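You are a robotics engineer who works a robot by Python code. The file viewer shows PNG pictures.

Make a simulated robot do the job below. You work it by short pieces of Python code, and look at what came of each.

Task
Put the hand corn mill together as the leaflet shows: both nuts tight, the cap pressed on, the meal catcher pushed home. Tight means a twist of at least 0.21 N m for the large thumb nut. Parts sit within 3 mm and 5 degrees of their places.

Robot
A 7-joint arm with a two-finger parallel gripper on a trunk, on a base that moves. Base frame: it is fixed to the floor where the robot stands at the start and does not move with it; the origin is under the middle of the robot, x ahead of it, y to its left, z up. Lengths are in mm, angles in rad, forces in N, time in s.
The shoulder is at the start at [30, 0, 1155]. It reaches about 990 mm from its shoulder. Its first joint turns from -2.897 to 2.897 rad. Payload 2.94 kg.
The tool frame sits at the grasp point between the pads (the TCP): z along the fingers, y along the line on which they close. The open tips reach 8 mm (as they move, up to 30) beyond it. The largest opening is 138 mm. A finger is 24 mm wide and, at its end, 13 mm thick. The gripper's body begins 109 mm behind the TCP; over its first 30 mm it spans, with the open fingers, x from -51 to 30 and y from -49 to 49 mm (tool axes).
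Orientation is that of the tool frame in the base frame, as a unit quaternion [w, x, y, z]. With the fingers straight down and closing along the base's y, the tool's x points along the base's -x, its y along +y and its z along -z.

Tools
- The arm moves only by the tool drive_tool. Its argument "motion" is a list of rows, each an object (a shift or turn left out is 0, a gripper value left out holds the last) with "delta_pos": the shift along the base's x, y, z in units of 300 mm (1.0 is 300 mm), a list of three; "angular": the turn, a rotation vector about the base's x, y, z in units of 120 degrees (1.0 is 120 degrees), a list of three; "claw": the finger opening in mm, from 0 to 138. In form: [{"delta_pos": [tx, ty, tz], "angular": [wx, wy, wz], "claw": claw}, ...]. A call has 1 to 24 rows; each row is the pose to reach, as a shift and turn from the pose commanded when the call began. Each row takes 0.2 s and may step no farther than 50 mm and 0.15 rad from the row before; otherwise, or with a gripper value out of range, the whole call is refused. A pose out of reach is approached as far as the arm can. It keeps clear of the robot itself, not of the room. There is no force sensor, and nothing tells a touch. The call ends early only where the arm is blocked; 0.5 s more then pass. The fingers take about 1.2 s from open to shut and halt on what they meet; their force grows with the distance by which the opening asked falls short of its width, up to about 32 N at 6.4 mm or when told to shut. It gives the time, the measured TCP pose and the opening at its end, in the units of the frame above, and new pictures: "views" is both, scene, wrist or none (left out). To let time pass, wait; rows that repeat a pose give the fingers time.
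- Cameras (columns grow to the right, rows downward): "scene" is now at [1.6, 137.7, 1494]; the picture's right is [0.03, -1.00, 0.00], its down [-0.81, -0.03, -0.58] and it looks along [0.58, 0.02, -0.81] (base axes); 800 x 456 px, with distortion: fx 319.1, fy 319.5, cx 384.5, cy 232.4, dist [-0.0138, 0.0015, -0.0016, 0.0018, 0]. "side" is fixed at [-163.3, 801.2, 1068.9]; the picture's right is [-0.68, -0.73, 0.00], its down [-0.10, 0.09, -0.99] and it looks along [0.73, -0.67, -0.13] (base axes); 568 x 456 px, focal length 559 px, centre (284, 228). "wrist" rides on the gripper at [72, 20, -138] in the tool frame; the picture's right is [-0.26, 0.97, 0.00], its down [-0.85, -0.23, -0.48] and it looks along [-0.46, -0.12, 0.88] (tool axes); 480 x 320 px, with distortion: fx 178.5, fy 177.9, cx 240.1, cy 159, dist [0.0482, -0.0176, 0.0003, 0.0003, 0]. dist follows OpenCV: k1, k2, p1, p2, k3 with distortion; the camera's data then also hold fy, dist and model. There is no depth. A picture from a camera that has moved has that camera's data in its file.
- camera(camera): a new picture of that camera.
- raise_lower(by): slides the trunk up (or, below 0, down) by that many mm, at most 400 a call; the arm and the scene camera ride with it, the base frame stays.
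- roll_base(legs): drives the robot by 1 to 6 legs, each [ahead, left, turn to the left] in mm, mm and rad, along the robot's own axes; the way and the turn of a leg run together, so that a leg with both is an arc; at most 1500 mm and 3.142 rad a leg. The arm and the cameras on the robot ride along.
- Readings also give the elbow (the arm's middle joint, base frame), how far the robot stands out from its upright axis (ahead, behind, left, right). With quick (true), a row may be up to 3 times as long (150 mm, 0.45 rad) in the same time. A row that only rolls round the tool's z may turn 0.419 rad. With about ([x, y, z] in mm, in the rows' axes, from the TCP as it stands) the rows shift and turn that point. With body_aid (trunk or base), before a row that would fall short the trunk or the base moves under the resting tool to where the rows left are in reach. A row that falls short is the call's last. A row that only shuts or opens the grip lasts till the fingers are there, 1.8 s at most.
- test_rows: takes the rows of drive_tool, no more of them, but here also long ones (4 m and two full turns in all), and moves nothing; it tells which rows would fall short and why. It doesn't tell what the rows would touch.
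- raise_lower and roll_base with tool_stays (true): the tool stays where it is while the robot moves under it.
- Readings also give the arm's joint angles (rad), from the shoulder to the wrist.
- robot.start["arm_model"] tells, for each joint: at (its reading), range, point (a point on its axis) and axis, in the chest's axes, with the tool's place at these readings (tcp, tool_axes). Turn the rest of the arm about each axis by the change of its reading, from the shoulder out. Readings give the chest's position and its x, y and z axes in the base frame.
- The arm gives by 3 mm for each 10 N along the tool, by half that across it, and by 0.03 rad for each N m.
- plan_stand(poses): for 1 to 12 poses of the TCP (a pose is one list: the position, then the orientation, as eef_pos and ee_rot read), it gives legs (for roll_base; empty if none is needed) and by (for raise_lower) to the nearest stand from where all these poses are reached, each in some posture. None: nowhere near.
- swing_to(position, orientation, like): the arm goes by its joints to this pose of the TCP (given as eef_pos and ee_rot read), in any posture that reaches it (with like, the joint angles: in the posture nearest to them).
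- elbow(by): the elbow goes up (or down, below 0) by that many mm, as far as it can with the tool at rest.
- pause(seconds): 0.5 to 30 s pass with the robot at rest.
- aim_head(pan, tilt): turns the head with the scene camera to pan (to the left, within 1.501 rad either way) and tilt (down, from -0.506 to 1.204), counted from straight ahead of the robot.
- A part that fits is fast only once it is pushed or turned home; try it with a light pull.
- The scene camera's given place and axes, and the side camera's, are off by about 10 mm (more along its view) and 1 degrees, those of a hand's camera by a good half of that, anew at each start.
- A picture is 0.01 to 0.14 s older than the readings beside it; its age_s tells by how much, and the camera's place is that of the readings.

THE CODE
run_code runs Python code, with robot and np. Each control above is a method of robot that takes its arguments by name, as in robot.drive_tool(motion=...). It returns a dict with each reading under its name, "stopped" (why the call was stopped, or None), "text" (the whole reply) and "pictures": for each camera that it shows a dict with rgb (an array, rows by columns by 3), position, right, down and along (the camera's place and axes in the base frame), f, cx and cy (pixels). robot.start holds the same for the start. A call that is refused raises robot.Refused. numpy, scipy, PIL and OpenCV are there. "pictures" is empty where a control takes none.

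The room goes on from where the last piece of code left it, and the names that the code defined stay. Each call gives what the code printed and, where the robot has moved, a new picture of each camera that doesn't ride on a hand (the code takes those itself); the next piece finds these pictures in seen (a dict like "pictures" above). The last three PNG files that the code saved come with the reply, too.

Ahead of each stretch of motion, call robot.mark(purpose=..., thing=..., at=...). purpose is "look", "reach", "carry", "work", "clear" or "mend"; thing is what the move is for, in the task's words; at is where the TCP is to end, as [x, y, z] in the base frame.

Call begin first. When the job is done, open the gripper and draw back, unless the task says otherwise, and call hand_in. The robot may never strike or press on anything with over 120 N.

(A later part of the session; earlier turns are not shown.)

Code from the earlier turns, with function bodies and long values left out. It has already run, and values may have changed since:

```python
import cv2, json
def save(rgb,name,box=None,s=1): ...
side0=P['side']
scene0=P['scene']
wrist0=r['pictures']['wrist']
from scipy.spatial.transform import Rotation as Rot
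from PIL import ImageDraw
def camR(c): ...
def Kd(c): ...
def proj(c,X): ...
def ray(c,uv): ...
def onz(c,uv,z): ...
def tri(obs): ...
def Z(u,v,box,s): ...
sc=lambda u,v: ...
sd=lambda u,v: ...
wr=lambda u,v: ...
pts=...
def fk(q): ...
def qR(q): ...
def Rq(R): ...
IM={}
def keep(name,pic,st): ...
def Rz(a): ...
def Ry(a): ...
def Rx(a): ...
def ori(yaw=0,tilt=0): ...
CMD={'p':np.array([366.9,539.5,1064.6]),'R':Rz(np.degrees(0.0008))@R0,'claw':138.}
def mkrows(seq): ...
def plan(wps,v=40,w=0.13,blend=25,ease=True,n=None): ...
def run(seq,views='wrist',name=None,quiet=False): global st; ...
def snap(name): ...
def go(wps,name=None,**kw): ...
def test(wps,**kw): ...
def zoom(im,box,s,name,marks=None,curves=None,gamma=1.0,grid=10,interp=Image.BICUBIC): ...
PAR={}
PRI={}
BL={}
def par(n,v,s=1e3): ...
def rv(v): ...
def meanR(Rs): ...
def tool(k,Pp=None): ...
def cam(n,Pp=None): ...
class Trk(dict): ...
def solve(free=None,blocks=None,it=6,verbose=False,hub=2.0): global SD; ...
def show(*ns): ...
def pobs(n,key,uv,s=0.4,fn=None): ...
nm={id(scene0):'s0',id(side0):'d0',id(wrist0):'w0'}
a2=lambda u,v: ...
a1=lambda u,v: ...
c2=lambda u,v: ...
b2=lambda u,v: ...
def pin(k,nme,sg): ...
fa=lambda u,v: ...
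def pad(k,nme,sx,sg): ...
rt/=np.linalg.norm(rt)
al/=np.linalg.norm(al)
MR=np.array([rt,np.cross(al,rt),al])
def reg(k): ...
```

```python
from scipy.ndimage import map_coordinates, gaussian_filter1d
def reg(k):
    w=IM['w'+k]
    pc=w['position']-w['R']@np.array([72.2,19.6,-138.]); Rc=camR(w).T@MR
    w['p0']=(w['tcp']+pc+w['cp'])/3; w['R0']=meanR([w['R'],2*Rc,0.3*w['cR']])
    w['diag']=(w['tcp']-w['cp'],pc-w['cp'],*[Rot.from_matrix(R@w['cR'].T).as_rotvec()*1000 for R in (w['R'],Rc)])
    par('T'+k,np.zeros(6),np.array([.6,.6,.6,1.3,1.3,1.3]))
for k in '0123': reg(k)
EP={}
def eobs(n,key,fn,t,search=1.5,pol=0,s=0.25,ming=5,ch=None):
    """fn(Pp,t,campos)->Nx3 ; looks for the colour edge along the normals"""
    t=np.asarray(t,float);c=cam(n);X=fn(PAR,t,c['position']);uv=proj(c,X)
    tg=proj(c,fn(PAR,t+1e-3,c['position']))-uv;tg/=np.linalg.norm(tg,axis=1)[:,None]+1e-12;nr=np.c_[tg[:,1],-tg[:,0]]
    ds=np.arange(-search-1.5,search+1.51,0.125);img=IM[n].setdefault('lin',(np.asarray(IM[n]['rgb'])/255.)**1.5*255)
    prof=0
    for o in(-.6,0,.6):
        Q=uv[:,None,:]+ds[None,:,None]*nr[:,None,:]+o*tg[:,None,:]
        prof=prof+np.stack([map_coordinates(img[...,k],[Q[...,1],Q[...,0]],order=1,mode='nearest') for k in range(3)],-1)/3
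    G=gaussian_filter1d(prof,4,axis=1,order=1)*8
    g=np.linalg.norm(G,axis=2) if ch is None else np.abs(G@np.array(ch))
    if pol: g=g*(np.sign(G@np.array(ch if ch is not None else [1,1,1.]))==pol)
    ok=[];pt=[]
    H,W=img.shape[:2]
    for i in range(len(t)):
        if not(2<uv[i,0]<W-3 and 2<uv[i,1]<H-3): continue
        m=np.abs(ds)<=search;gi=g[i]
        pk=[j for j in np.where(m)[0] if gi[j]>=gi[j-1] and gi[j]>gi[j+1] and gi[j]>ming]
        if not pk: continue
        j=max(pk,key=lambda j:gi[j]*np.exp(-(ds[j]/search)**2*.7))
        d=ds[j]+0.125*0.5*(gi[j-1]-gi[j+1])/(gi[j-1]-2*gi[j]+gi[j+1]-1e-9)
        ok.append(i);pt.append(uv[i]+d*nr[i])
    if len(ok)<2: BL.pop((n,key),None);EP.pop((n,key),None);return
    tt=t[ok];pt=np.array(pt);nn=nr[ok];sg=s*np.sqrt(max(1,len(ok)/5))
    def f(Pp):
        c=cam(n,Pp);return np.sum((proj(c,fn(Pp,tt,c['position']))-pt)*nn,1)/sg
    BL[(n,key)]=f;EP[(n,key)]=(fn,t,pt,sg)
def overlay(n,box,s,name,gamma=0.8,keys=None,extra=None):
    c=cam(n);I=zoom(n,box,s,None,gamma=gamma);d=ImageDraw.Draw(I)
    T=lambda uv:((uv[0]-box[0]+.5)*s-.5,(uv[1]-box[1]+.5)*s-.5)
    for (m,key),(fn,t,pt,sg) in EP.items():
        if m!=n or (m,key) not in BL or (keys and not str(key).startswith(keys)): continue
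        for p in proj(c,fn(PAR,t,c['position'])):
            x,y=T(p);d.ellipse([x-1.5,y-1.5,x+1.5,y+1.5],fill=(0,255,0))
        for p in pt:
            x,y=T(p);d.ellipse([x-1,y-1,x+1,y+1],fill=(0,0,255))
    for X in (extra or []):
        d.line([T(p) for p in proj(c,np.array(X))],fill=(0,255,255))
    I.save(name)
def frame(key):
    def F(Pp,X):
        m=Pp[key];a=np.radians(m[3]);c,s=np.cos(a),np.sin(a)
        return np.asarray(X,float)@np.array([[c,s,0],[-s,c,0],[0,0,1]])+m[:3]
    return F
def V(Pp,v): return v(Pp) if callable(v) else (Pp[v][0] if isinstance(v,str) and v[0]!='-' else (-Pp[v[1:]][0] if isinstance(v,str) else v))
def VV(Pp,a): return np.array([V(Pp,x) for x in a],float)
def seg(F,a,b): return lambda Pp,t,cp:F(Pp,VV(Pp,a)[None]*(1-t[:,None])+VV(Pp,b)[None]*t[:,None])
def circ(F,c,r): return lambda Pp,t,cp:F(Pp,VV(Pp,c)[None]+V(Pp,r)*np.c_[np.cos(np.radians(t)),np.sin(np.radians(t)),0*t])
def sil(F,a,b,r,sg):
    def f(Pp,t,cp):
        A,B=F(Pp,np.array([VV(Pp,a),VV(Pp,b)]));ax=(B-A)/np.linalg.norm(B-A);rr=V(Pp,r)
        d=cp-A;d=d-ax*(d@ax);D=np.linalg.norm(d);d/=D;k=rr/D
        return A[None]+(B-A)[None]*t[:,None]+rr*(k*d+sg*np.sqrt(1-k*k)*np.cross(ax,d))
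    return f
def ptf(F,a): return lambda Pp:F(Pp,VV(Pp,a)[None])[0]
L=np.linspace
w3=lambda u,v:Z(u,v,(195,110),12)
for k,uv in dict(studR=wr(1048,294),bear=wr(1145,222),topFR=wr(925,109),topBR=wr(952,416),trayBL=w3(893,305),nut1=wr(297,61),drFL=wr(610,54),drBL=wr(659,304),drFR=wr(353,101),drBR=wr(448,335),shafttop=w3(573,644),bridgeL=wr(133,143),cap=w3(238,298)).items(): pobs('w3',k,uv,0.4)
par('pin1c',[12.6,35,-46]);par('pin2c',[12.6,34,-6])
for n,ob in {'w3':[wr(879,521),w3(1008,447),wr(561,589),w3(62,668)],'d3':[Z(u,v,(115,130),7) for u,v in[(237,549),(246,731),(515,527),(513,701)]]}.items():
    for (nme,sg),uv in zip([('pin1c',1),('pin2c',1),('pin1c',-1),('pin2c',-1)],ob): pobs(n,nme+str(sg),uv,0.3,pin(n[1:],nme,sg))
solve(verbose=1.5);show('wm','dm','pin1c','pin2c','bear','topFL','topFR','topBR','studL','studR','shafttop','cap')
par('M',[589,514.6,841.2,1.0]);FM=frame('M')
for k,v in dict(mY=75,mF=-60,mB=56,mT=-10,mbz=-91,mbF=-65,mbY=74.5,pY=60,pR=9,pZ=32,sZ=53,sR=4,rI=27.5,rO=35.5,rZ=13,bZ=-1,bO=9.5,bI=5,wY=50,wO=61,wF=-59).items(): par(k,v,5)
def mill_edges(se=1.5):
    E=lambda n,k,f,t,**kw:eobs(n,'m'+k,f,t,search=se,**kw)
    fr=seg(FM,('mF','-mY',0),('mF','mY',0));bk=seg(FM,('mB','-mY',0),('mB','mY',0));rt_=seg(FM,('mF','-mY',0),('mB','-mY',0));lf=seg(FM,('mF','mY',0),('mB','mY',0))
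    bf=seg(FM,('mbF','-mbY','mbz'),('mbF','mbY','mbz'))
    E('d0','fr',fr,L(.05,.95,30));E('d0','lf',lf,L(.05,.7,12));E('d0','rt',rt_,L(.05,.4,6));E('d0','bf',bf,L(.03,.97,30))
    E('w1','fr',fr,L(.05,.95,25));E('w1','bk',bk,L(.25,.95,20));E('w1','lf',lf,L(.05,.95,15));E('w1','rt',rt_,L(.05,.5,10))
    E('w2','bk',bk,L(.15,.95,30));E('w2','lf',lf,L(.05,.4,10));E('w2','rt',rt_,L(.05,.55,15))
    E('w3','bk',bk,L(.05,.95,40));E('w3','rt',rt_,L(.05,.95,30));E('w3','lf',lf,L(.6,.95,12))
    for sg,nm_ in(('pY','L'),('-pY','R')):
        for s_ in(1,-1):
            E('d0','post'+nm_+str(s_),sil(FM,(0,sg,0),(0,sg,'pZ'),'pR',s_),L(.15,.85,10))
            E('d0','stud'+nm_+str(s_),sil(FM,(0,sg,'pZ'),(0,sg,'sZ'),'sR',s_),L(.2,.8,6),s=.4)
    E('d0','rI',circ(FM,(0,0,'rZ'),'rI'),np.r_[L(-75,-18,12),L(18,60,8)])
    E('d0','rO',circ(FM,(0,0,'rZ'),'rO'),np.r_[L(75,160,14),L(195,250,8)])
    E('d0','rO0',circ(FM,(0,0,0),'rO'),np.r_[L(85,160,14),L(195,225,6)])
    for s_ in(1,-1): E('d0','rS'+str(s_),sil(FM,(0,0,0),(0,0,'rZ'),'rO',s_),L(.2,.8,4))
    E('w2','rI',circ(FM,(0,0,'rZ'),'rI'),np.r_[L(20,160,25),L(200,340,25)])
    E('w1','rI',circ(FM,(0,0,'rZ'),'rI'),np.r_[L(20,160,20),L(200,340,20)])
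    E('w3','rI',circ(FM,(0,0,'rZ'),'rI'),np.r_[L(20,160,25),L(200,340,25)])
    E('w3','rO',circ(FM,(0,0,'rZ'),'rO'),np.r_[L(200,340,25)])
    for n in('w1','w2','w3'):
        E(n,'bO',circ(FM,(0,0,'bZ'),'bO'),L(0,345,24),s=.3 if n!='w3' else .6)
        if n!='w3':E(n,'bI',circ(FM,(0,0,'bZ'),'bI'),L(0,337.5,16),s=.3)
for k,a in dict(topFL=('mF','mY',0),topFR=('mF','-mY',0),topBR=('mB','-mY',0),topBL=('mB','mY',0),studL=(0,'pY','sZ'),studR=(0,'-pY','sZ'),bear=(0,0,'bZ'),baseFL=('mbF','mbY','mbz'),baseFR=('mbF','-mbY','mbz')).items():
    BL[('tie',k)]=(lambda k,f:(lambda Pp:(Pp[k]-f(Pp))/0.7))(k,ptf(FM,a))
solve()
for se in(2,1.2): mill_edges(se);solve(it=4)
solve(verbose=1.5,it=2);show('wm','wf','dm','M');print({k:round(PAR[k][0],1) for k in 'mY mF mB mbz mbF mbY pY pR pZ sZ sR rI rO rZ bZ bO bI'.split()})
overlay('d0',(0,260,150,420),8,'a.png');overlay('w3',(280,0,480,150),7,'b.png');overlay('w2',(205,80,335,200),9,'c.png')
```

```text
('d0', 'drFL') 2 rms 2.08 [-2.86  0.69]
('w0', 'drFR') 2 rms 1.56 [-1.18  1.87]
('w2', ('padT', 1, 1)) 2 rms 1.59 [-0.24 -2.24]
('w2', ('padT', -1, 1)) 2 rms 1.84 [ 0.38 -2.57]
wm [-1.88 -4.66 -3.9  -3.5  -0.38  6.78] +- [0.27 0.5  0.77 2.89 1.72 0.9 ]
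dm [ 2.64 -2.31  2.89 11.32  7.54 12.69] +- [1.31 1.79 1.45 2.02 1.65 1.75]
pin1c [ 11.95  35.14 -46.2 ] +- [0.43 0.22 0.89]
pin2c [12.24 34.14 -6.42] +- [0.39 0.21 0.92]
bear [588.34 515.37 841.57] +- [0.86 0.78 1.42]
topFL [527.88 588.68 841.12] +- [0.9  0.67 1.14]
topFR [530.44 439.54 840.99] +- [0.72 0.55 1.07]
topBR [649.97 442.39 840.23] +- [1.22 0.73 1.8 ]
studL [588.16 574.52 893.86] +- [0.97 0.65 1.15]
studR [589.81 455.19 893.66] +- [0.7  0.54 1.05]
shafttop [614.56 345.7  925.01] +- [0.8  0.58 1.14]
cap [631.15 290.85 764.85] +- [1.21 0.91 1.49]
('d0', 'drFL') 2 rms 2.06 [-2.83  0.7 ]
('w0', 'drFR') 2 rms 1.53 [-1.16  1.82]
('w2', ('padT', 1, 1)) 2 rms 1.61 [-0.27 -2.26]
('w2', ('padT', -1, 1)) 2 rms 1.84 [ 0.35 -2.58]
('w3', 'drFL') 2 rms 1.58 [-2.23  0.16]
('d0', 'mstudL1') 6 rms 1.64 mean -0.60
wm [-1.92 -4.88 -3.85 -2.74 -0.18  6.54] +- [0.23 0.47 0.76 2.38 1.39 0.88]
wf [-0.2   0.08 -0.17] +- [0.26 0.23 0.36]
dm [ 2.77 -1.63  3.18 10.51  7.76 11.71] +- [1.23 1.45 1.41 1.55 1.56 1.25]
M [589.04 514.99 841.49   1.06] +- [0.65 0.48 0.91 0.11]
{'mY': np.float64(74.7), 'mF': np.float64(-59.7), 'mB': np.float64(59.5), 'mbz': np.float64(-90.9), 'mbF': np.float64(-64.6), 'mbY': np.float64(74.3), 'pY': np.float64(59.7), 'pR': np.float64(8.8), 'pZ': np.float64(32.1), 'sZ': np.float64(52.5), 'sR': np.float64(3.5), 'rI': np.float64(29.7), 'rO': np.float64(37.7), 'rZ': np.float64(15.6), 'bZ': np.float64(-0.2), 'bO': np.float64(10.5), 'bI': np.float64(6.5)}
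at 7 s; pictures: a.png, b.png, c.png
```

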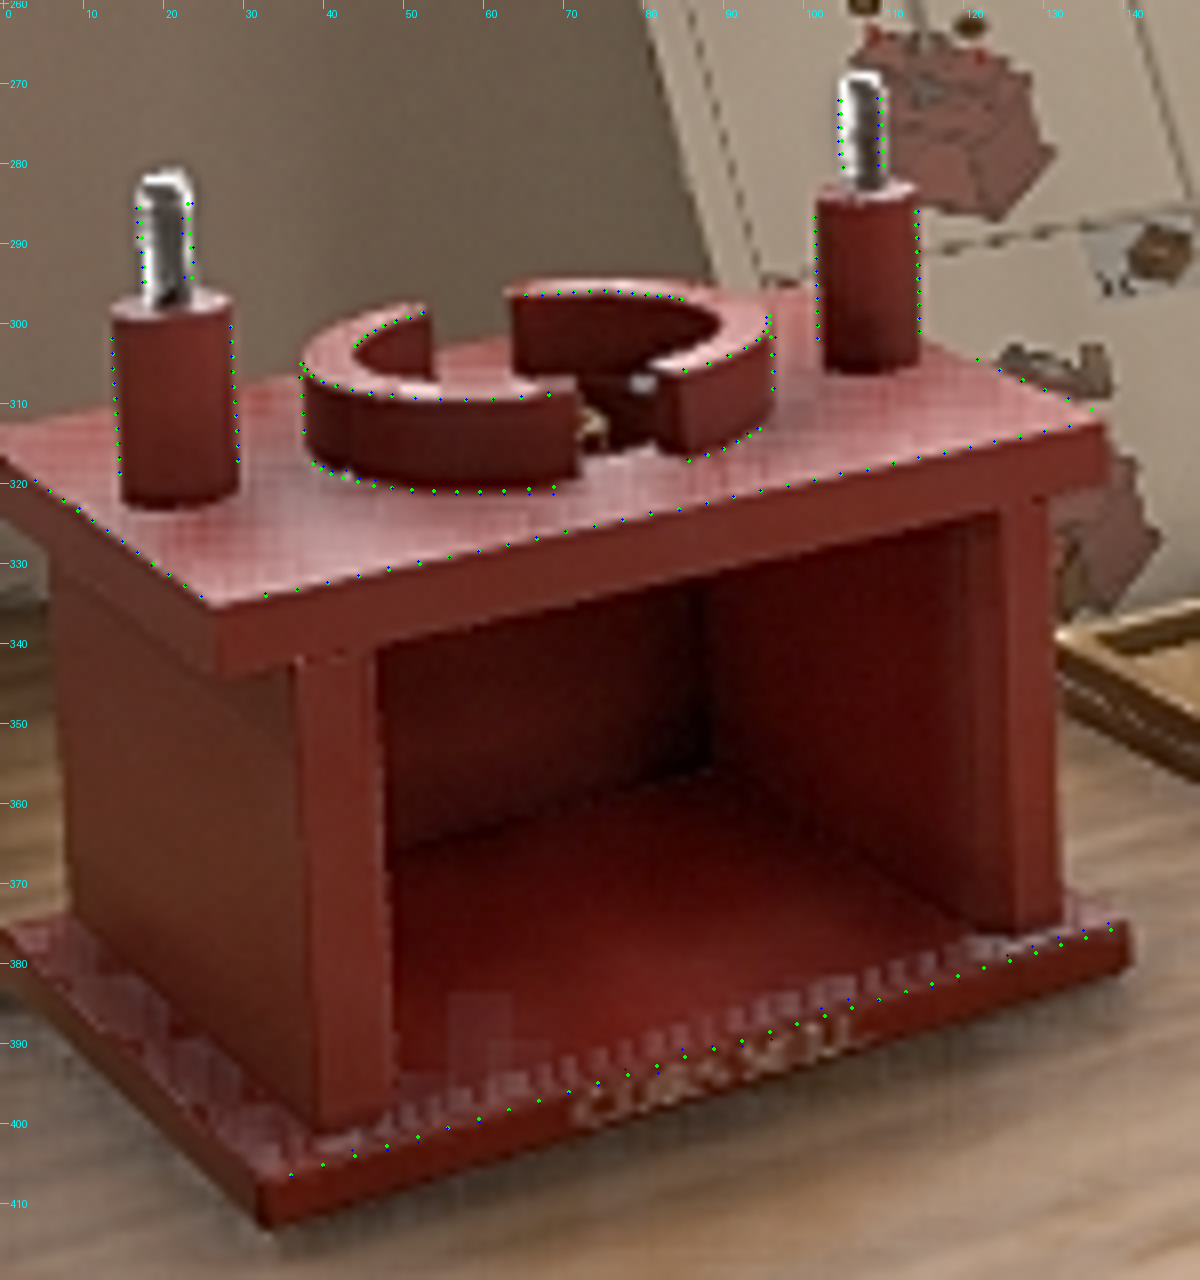

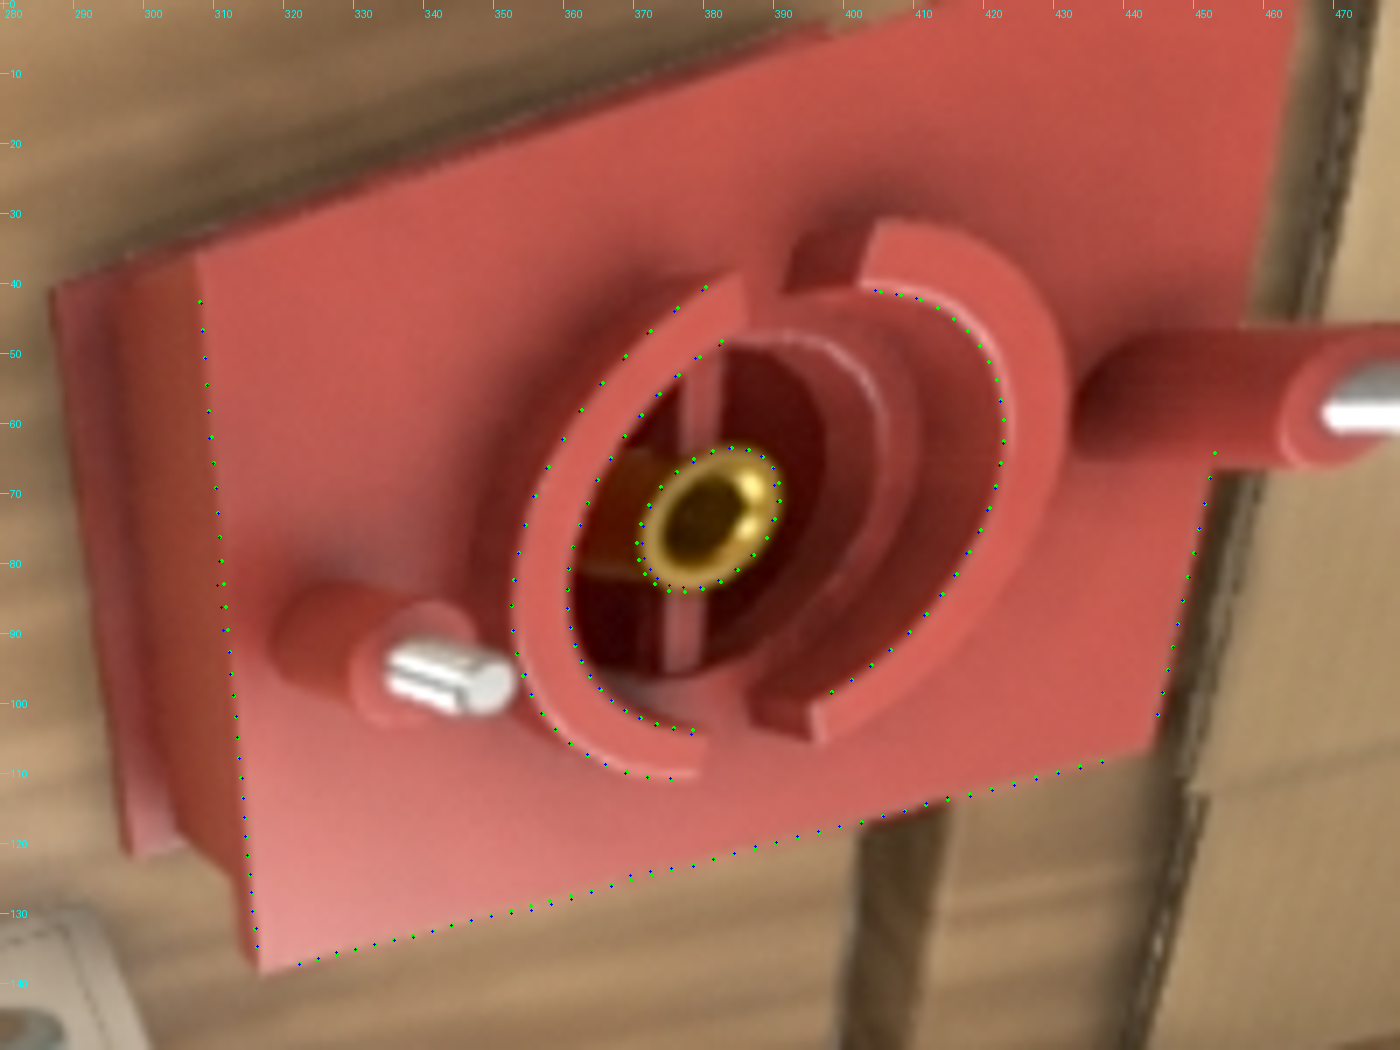

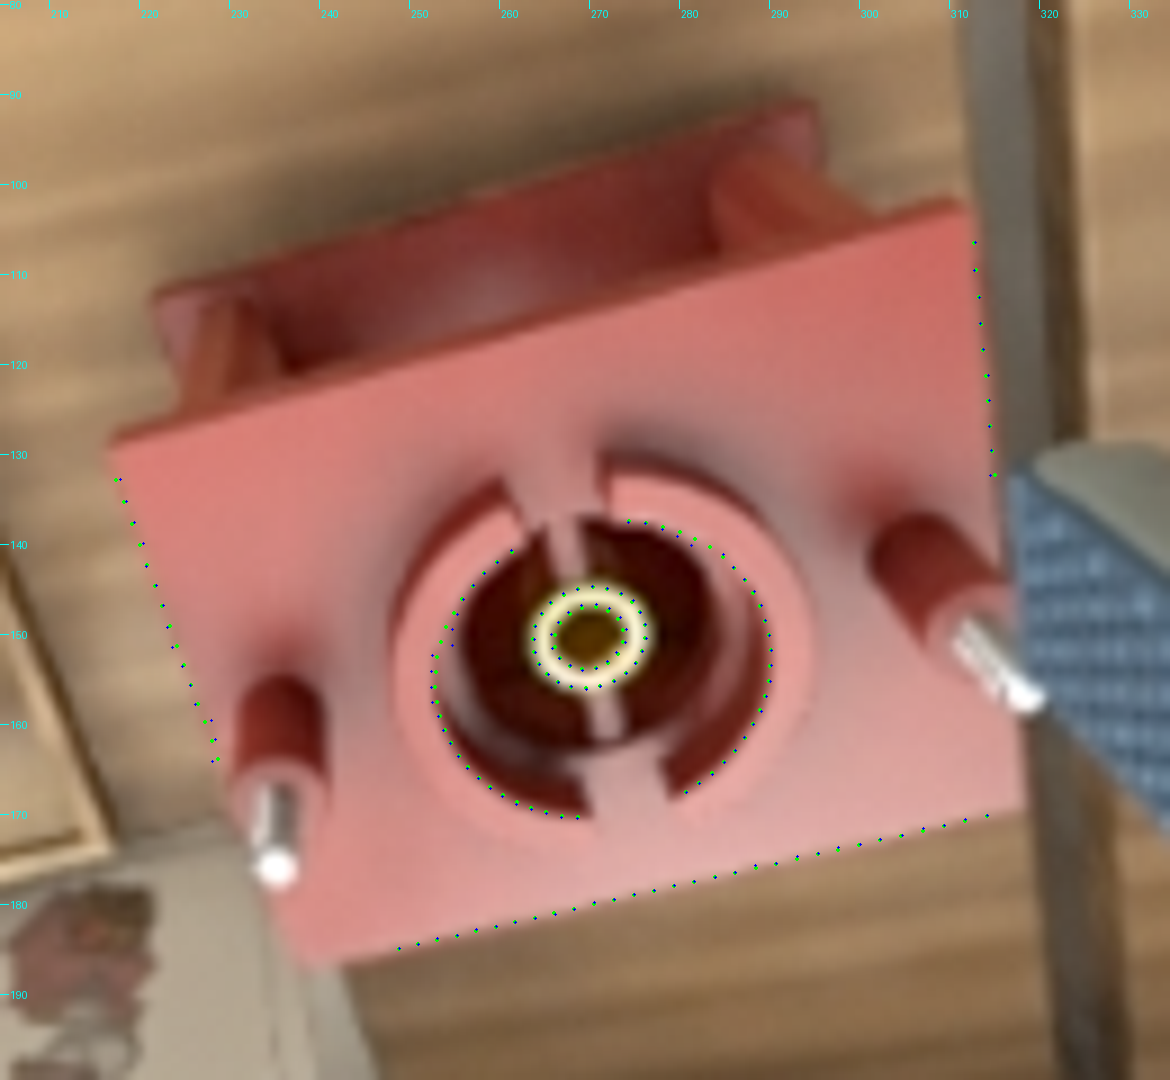

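```python
for k,v in dict(mY=75,mF=-60,mB=60,pY=60).items(): PRI[k]=(np.array([v*1.]),np.array([.15]))
par('SH',[614.5,345.7,925,0]);FS=frame('SH')
for k,v in dict(shR=6,shS=-26,shQ=-11,shC=-118,shB=-150,cR=19.5,cT=10,hR=15.5,hB=-175).items(): par(k,v,5)
BL[('tie','sh')]=lambda Pp:(Pp['shafttop']-Pp['SH'][:3])/0.3
for se in(2,1.2):
    for s_ in(1,-1):
        eobs('d0','sh%d'%s_,sil(FS,(0,0,-35),(0,0,-110),'shR',s_),L(0,1,25),search=se,s=.35)
        eobs('w3','sh%d'%s_,sil(FS,(0,0,-35),(0,0,-90),'shR',s_),L(0,1,15),search=se,s=.3)
        eobs('d0','hold%d'%s_,sil(FS,(0,0,-155),(0,0,-170),'hR',s_),L(0,1,8),search=se,s=.35)
    eobs('w3','cone',circ(FS,(0,0,'shB'),'cR'),np.r_[L(50,330,30)],search=se,s=.35)
    eobs('d0','cone',circ(FS,(0,0,'shB'),'cR'),np.r_[L(90,200,12)],search=se,s=.35)
    solve(it=3)
show('wm','dm','M','SH');print({k:round(PAR[k][0],1) for k in 'shR shB cR hR pZ sZ rZ rI rO'.split()})
print(tool('3'))
c=cam('d3')
def zat(c,X,v):
    zs=np.linspace(600,1300,1401);uv=proj(c,np.c_[np.full(1401,X[0]),np.full(1401,X[1]),zs]);return np.interp(-v,-uv[:,1],zs)
for v in(238,245.3,255.3,313,331): print(v,zat(c,PAR['SH'],v))
cc=lambda x,y,z,r:np.c_[x+r*np.cos(L(0,6.29,40)),y+r*np.sin(L(0,6.29,40)),np.full(40,z)]
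x,y,z=PAR['SH'][:3]
ex=[cc(x,y,z,3.5),cc(x,y,z-11,5.6),cc(x,y,z-26,6),cc(x,y,z-118,10),cc(x,y,z+PAR['shB'][0],PAR['cR'][0]),cc(x,y,750,15.5)]
overlay('d0',(135,228,200,358),9,'a.png',extra=ex);overlay('w3',(215,95,275,175),14,'b.png',extra=ex)
```

```text
wm [-1.91 -5.08 -4.13 -0.92 -0.35  6.23] +- [0.23 0.45 0.74 2.2  1.36 0.86]
dm [ 3.3  -0.87  1.69  9.75  8.22 10.98] +- [1.18 1.38 1.04 1.48 1.49 1.1 ]
M [589.78 515.22 841.11   1.08] +- [0.57 0.45 0.87 0.11]
SH [614.74 345.68 925.61  35.84] +- [ 0.68  0.49  1.05 86.77]
{'shR': np.float64(5.8), 'shB': np.float64(-151.4), 'cR': np.float64(19.5), 'hR': np.float64(15.7), 'pZ': np.float64(32.2), 'sZ': np.float64(52.7), 'rZ': np.float64(15.7), 'rI': np.float64(29.8), 'rO': np.float64(37.8)}
(array([613.67, 345.65, 930.46]), array([[-1.  ,  0.01, -0.  ],
       [ 0.01,  1.  , -0.  ],
       [ 0.  , -0.  , -1.  ]]))
238 925.3745380228805
245.3 913.5543502644815
255.3 897.2899829979849
313 801.7795912727483
331 771.3904206828502
at 7 s; pictures: a.png, b.png
```

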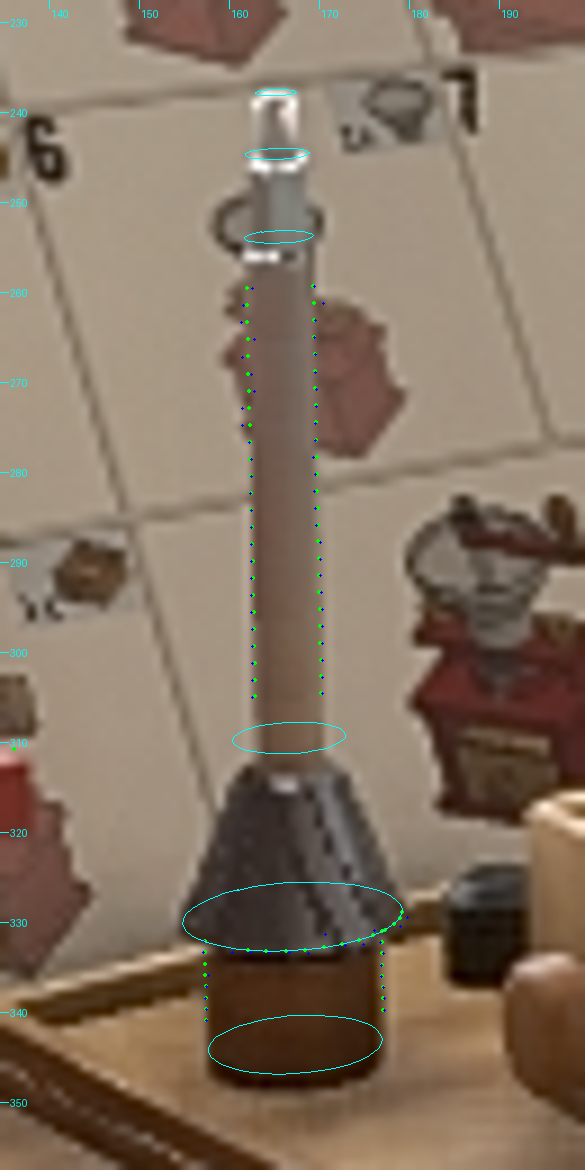

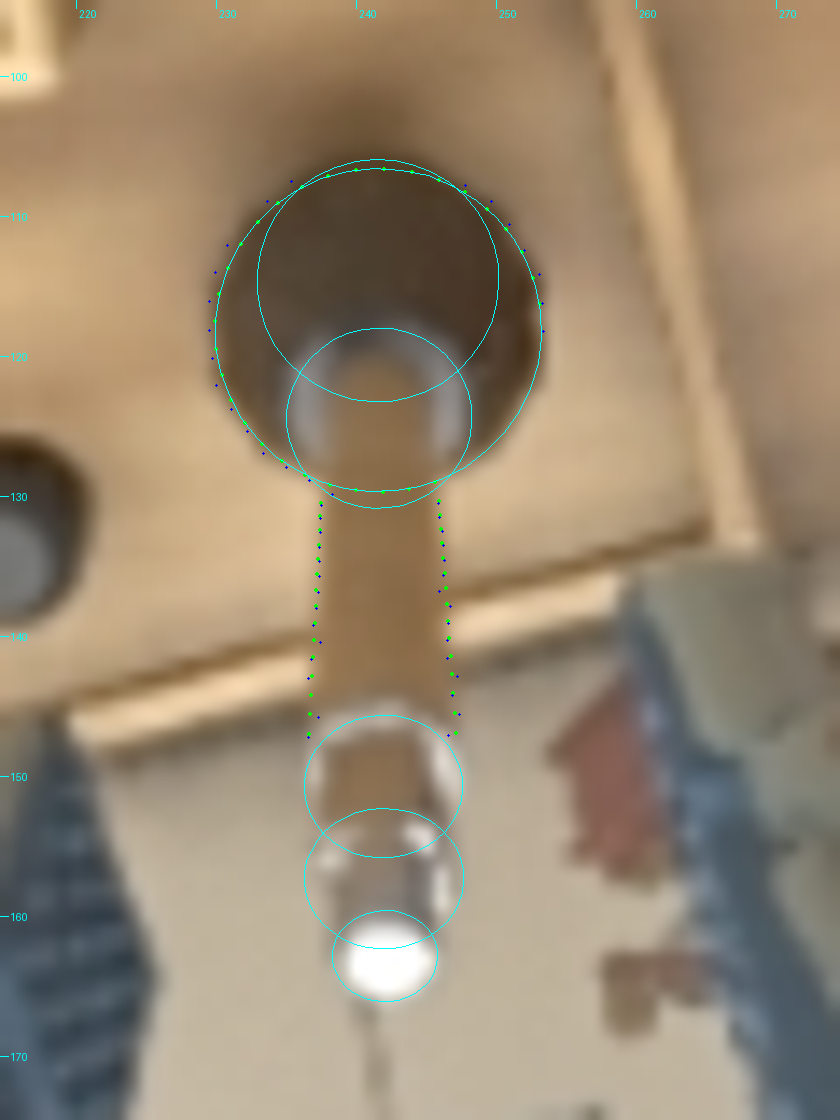

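```python
def grip(c,name=None):
    return run([(CMD['p'].copy(),CMD['R'].copy(),c)],name=name,views='wrist' if name else 'none')
p=np.array([614.6,345.7,927.2])
run([(p,CMD['R'].copy(),20),(p,CMD['R'].copy(),0)],name='4')
reg('4')
zoom('w4',(195,100,295,200),10,'a.png',gamma=0.9)
zoom('d4',(125,200,215,360),7,'b.png',gamma=0.7)
```

```text
t 7.6 cmd [614.6 345.7 927.2] err [0.  0.2 0.1] rot(mrad) [ 0.  2. -6.] grip 8.4 q [-0.321, 0.759, -0.267, 1.52, 0.234, 0.895, -0.017] chestz 1154.4 stopped None
at 8 s; pictures: scene, side, a.png, b.png
```

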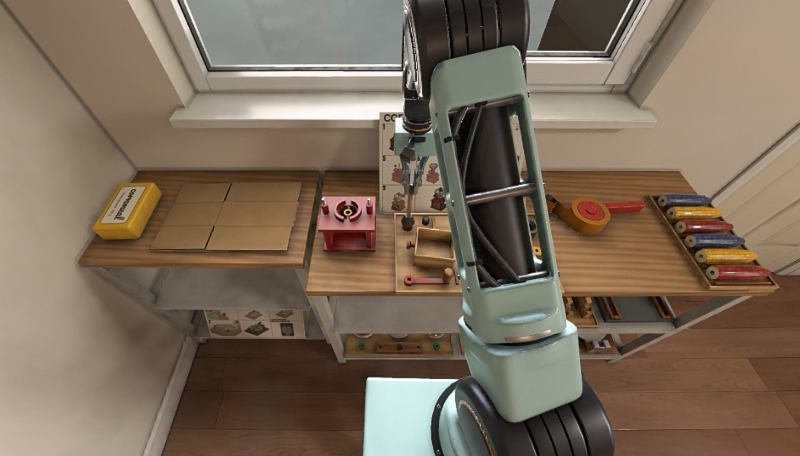

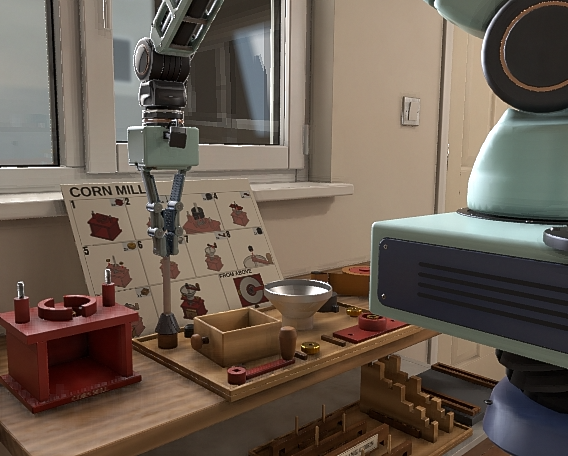

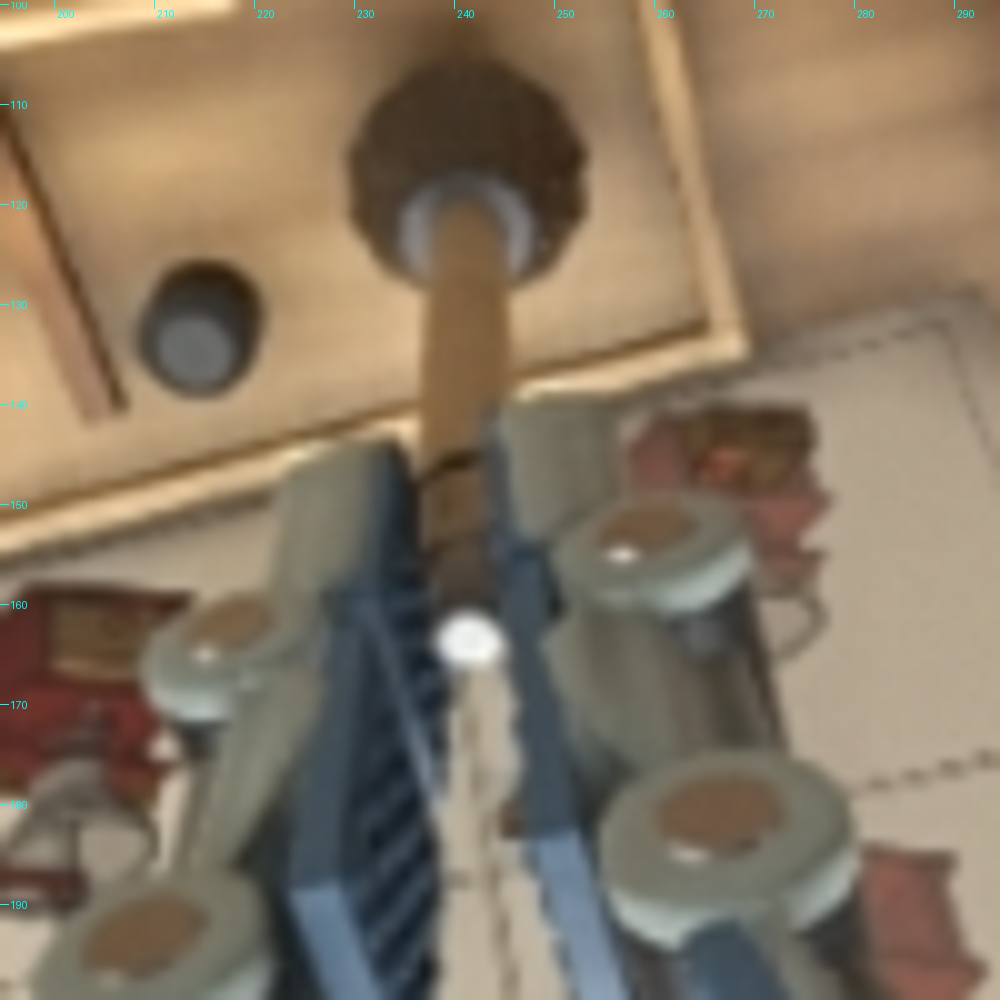

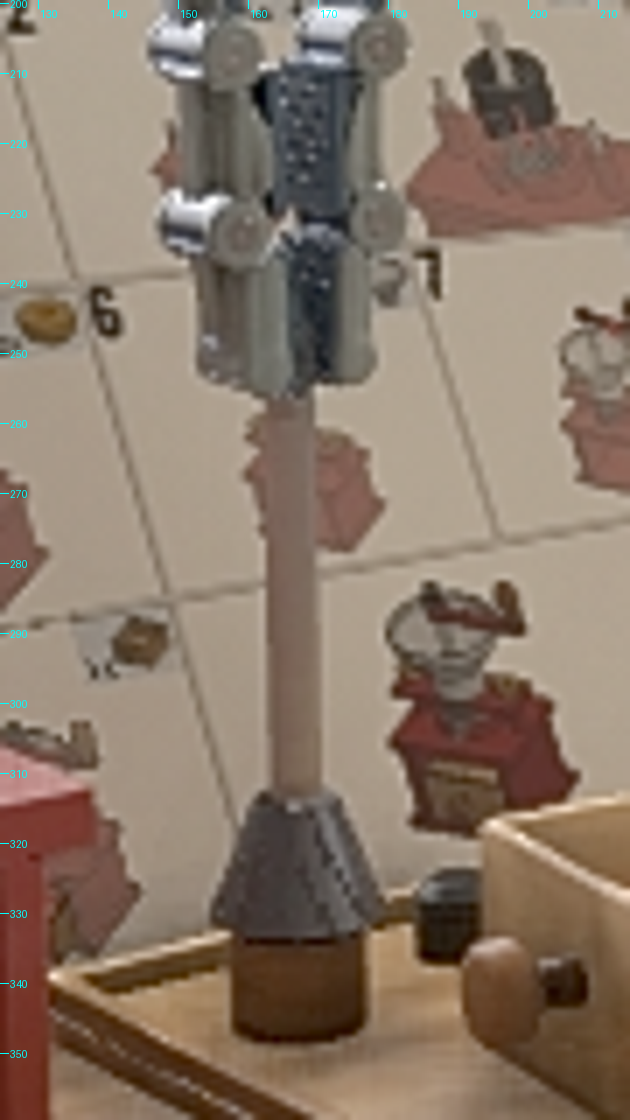

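```python
robot.mark(purpose='carry',thing='shaft with the cone burr',at=[589.8,515.2,996])
Rm=ori(1.1)
seq=[(np.array([614.6,345.7,z]),CMD['R'].copy(),0) for z in (935,950,975)]
run_p=CMD['p'].copy();CMD['p']=seq[-1][0].copy()
seq+=plan([([614.6,350,1100],None,None),([589.8,515.2,1100],Rm,None),([589.8,515.2,1044],None,None)],blend=30)
CMD['p']=run_p
run(seq,name='5');reg('5');print(*IM['w5']['diag'])
zoom('w5',(180,70,300,170),10,'a.png',gamma=0.9)
zoom('d5',(15,150,125,335),7,'b.png',gamma=0.7)
```

```text
t 10.7 cmd [ 589.8  515.2 1044. ] err [ 0. -1. -1.] rot(mrad) [-0.04  4.   -1.2 ] grip 8.4 q [-0.599, 0.675, -0.264, 1.304, 0.178, 1.189, 0.304] chestz 1154.4 stopped None
[ 0. -1. -1.] [-0.21 -0.6  -2.89] [-0.04  4.   -1.2 ] [ 0.66  3.65 -0.04]
at 11 s; pictures: scene, side, a.png, b.png
```

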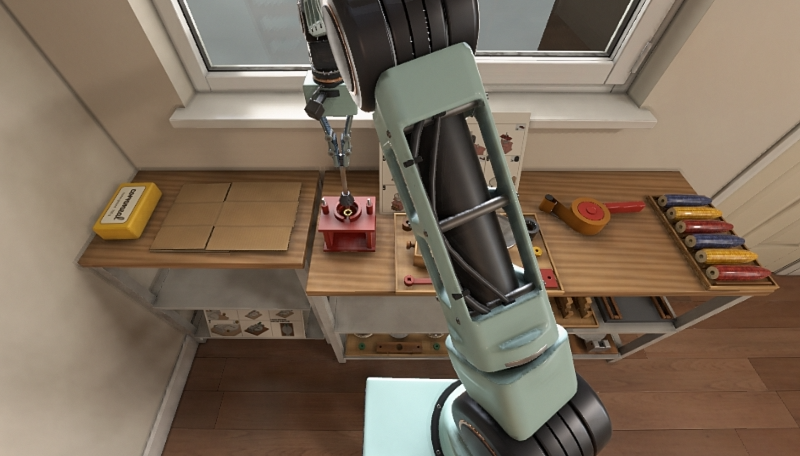

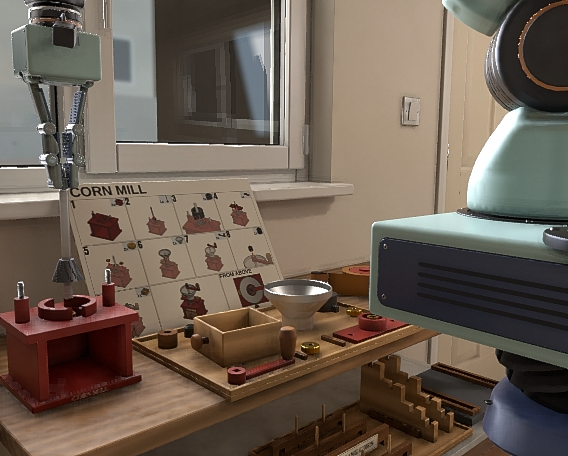

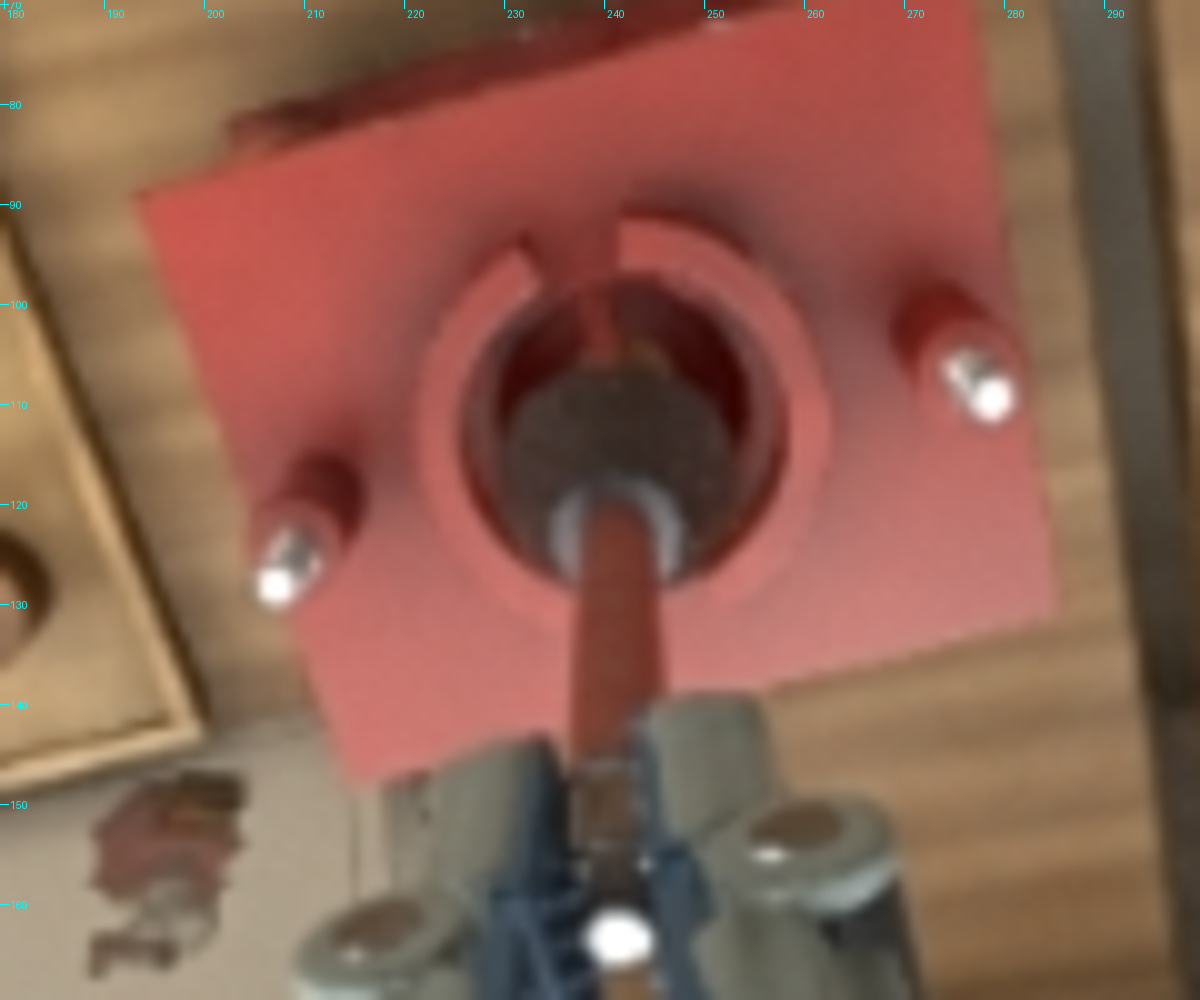

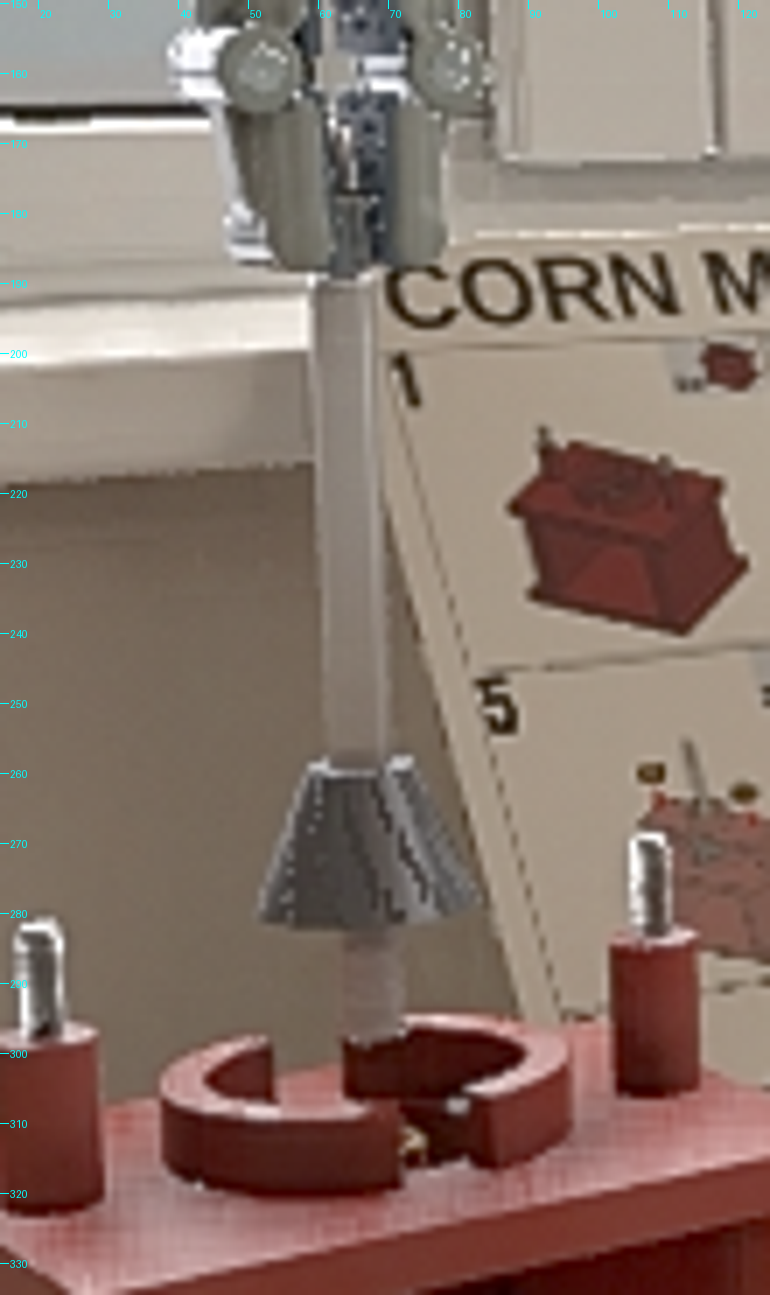

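```python
def frame6(key):
    def F(Pp,X):
        m=Pp[key];R=rv([np.radians(m[4])*1e3,np.radians(m[5])*1e3,0])@rv([0,0,np.radians(m[3])*1e3])
        return np.asarray(X,float)@R.T+m[:3]
    return F
def mill_top(n,se=1.5,fr=None,bk=None,lf=None,rt=None,rI=None,rO=None,F=None):
    F=F or FM
    E=lambda k,f,t,**kw:eobs(n,'m'+k,f,t,search=se,**kw)
    if fr is not None:E('fr',seg(F,('mF','-mY',0),('mF','mY',0)),fr)
    if bk is not None:E('bk',seg(F,('mB','-mY',0),('mB','mY',0)),bk)
    if rt is not None:E('rt',seg(F,('mF','-mY',0),('mB','-mY',0)),rt)
    if lf is not None:E('lf',seg(F,('mF','mY',0),('mB','mY',0)),lf)
    if rI is not None:E('rI',circ(F,(0,0,'rZ'),'rI'),rI)
    if rO is not None:E('rO',circ(F,(0,0,'rZ'),'rO'),rO)
a5=lambda u,v:Z(u,v,(180,70),10)
pobs('w5','studL',a5(993,398),.3);pobs('w5','studR',a5(275,586),.3)
par('H5',[589.5,514.5,1041,0,0,0],np.array([5,5,3,.01,1,1]));F5=frame6('H5')
pobs('w5','shtop',a5(619,939),.3,ptf(F5,(0,0,0)))
pobs('w5','trayBL',a5(205,740),.4)
par('pin1d',[12.3,19,-48]);par('pin2d',[12.3,18,-8])
for n,ob in {'w4':[Z(u,v,(195,100),10) for u,v in[(720,812),(646,527),(144,932),(228,624)]],'d5':[None,Z(260,71,(15,150),7),None,Z(450,71,(15,150),7)],'d4':[Z(u,v,(125,200),7) for u,v in[(232,56),(235,234),(381,45),(379,216)]]}.items():
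    for (nme,sg),uv in zip([('pin1d',1),('pin2d',1),('pin1d',-1),('pin2d',-1)],ob):
        if uv is not None: pobs(n,nme+str(sg),uv,0.3,pin(n[1:],nme,sg))
pobs('w4','cap',Z(193,343,(195,100),10),.3);pobs('w4','trayBL',Z(748,353,(195,100),10),.4)
par('shE',-175,5);par('cTz',-123,4)
solve(it=2)
for se in(2,1.2):
    mill_top('w5',se,bk=L(.62,.95,14),lf=L(.05,.95,25),rt=L(.05,.55,15),rI=np.r_[L(35,160,20),L(200,325,20)])
    for s_ in(1,-1):
        eobs('d5','sh%d'%s_,sil(F5,(0,0,-62),(0,0,-118),'shR',s_),L(0,1,20),search=se,s=.3)
        eobs('d5','stub%d'%s_,sil(F5,(0,0,-157),(0,0,-167),'shR',s_),L(0,1,6),search=se,s=.4)
        eobs('w5','sh%d'%s_,sil(F5,(0,0,-38),(0,0,-100),'shR',s_),L(0,1,15),search=se,s=.25)
    eobs('d5','cone',circ(F5,(0,0,'shB'),'cR'),np.r_[L(90,200,12)],search=se,s=.35)
    eobs('d5','end',circ(F5,(0,0,'shE'),'shR'),np.r_[L(110,180,5)],search=se,s=.35)
    solve(it=3)
solve(it=1,verbose=1.6)
show('wm','dm','M','H5','shE','shB','T5','pin2d');print(tool('5')[0],'stub end',F5(PAR,[[0,0,PAR['shE'][0]]]))
overlay('w5',(180,70,300,170),10,'a.png');overlay('d5',(15,180,125,335),8,'b.png')
```

```text
('d0', 'drFL') 2 rms 1.99 [-2.67  0.86]
('w2', ('padT', -1, 1)) 2 rms 1.67 [ 0.23 -2.34]
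('d5', 'stub1') 3 rms 1.72 [-1.75 -1.8  -1.62]
wm [-1.98 -5.07 -4.28 -2.   -0.21  6.51] +- [0.19 0.43 0.72 2.08 1.22 0.8 ]
dm [ 3.41 -1.16  1.   10.34  8.13 11.12] +- [1.11 1.32 0.97 1.36 1.36 1.03]
M [589.49 515.45 840.9    1.08] +- [0.5  0.36 0.82 0.1 ]
H5 [ 589.04  514.2  1040.67   -0.      0.03    0.21] +- [0.71 0.4  1.11 0.01 0.25 0.62]
shE [-175.1] +- [0.97]
shB [-151.36] +- [0.63]
T5 [-0.38 -0.37 -0.26  0.42  0.22  0.05] +- [0.37 0.32 0.38 0.98 1.17 1.21]
pin2d [12.79 17.99 -8.87] +- [0.34 0.15 0.83]
[ 589.35  514.29 1042.44] stub end [[588.41 514.28 865.57]]
at 11 s; pictures: a.png, b.png
```

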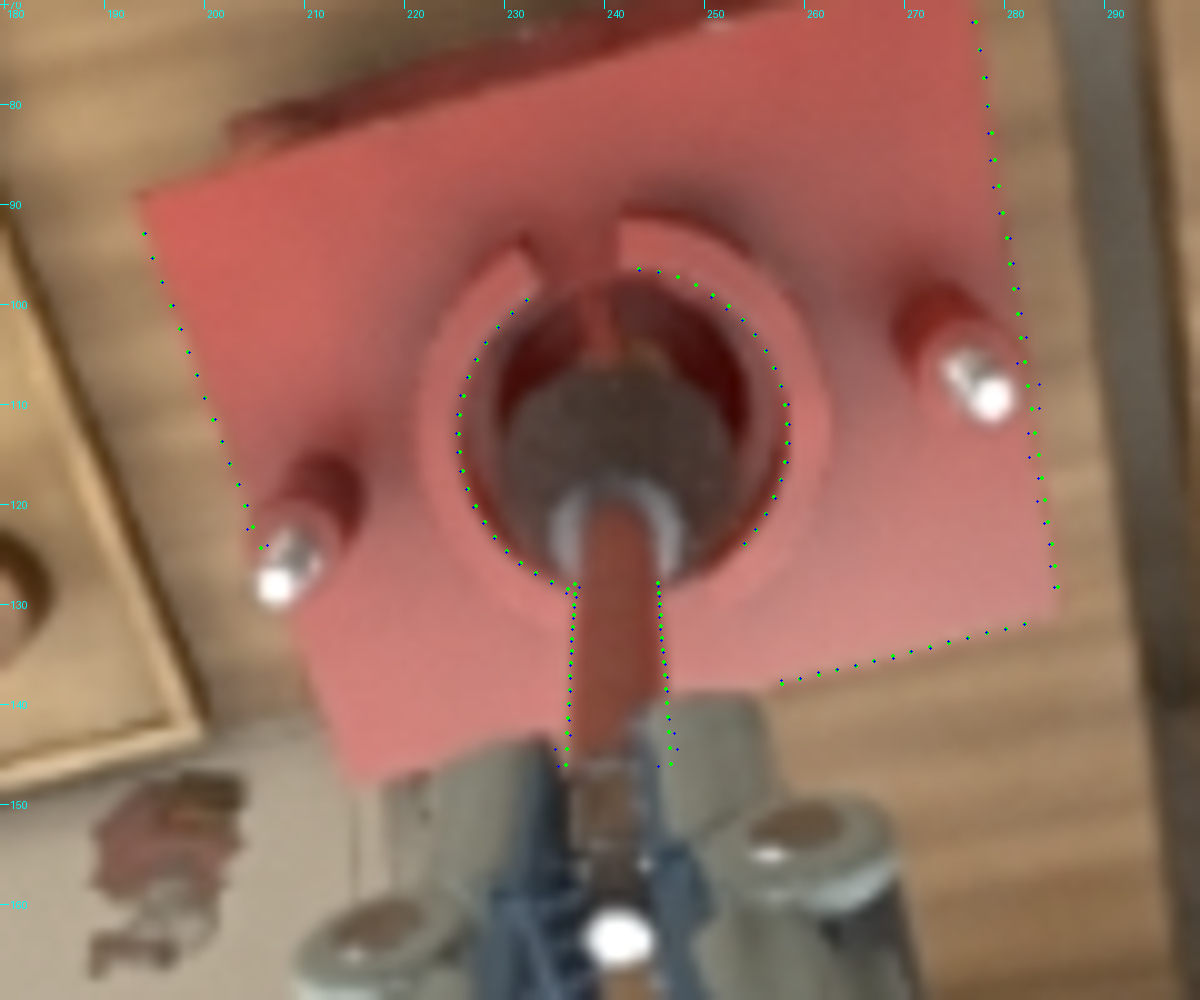

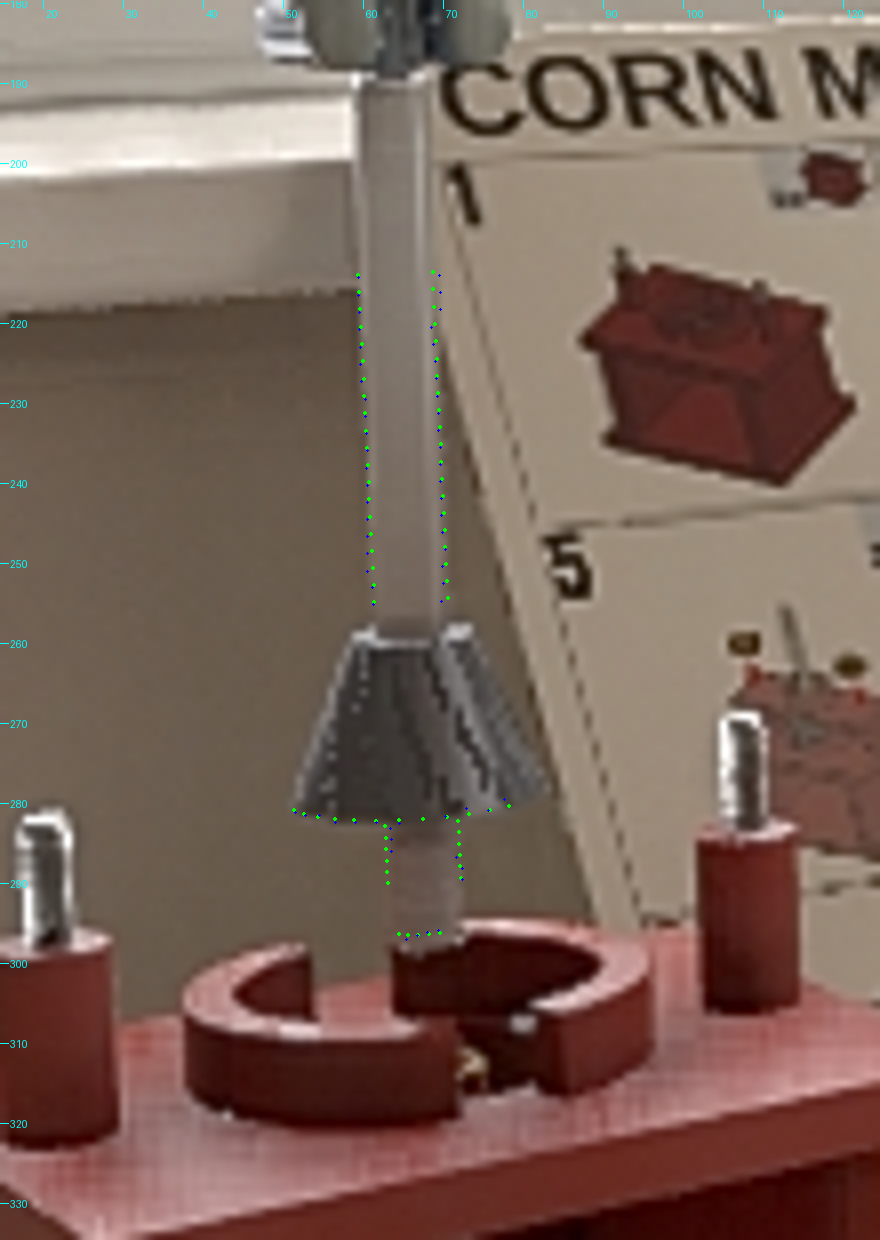

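```python
def line(pts_,R=None,c=None):
    return [(np.array(p,float),(CMD['R'] if R is None else R).copy(),CMD['claw'] if c is None else c) for p in pts_]
x,y=590.8,516.3
run(line([(x,y,z) for z in (1036,1028,1024,1021,1018,1015,1013)]),name='6');reg('6');print(*IM['w6']['diag'])
zoom('w6',(170,60,310,180),8,'a.png',gamma=0.8)
zoom('d6',(15,160,125,335),7,'b.png',gamma=0.7)
```

```text
t 12.5 cmd [ 590.8  516.3 1013. ] err [-0.6 -0.7 -1.7] rot(mrad) [-2.02  1.98 -1.2 ] grip 8.4 q [-0.599, 0.709, -0.255, 1.335, 0.182, 1.122, 0.304] chestz 1155.5 stopped None
[-0.6 -0.7 -1.7] [-0.43 -0.98 -1.51] [-2.02  1.98 -1.2 ] [-0.31  1.64 -1.16]
at 12 s; pictures: scene, side, a.png, b.png
```

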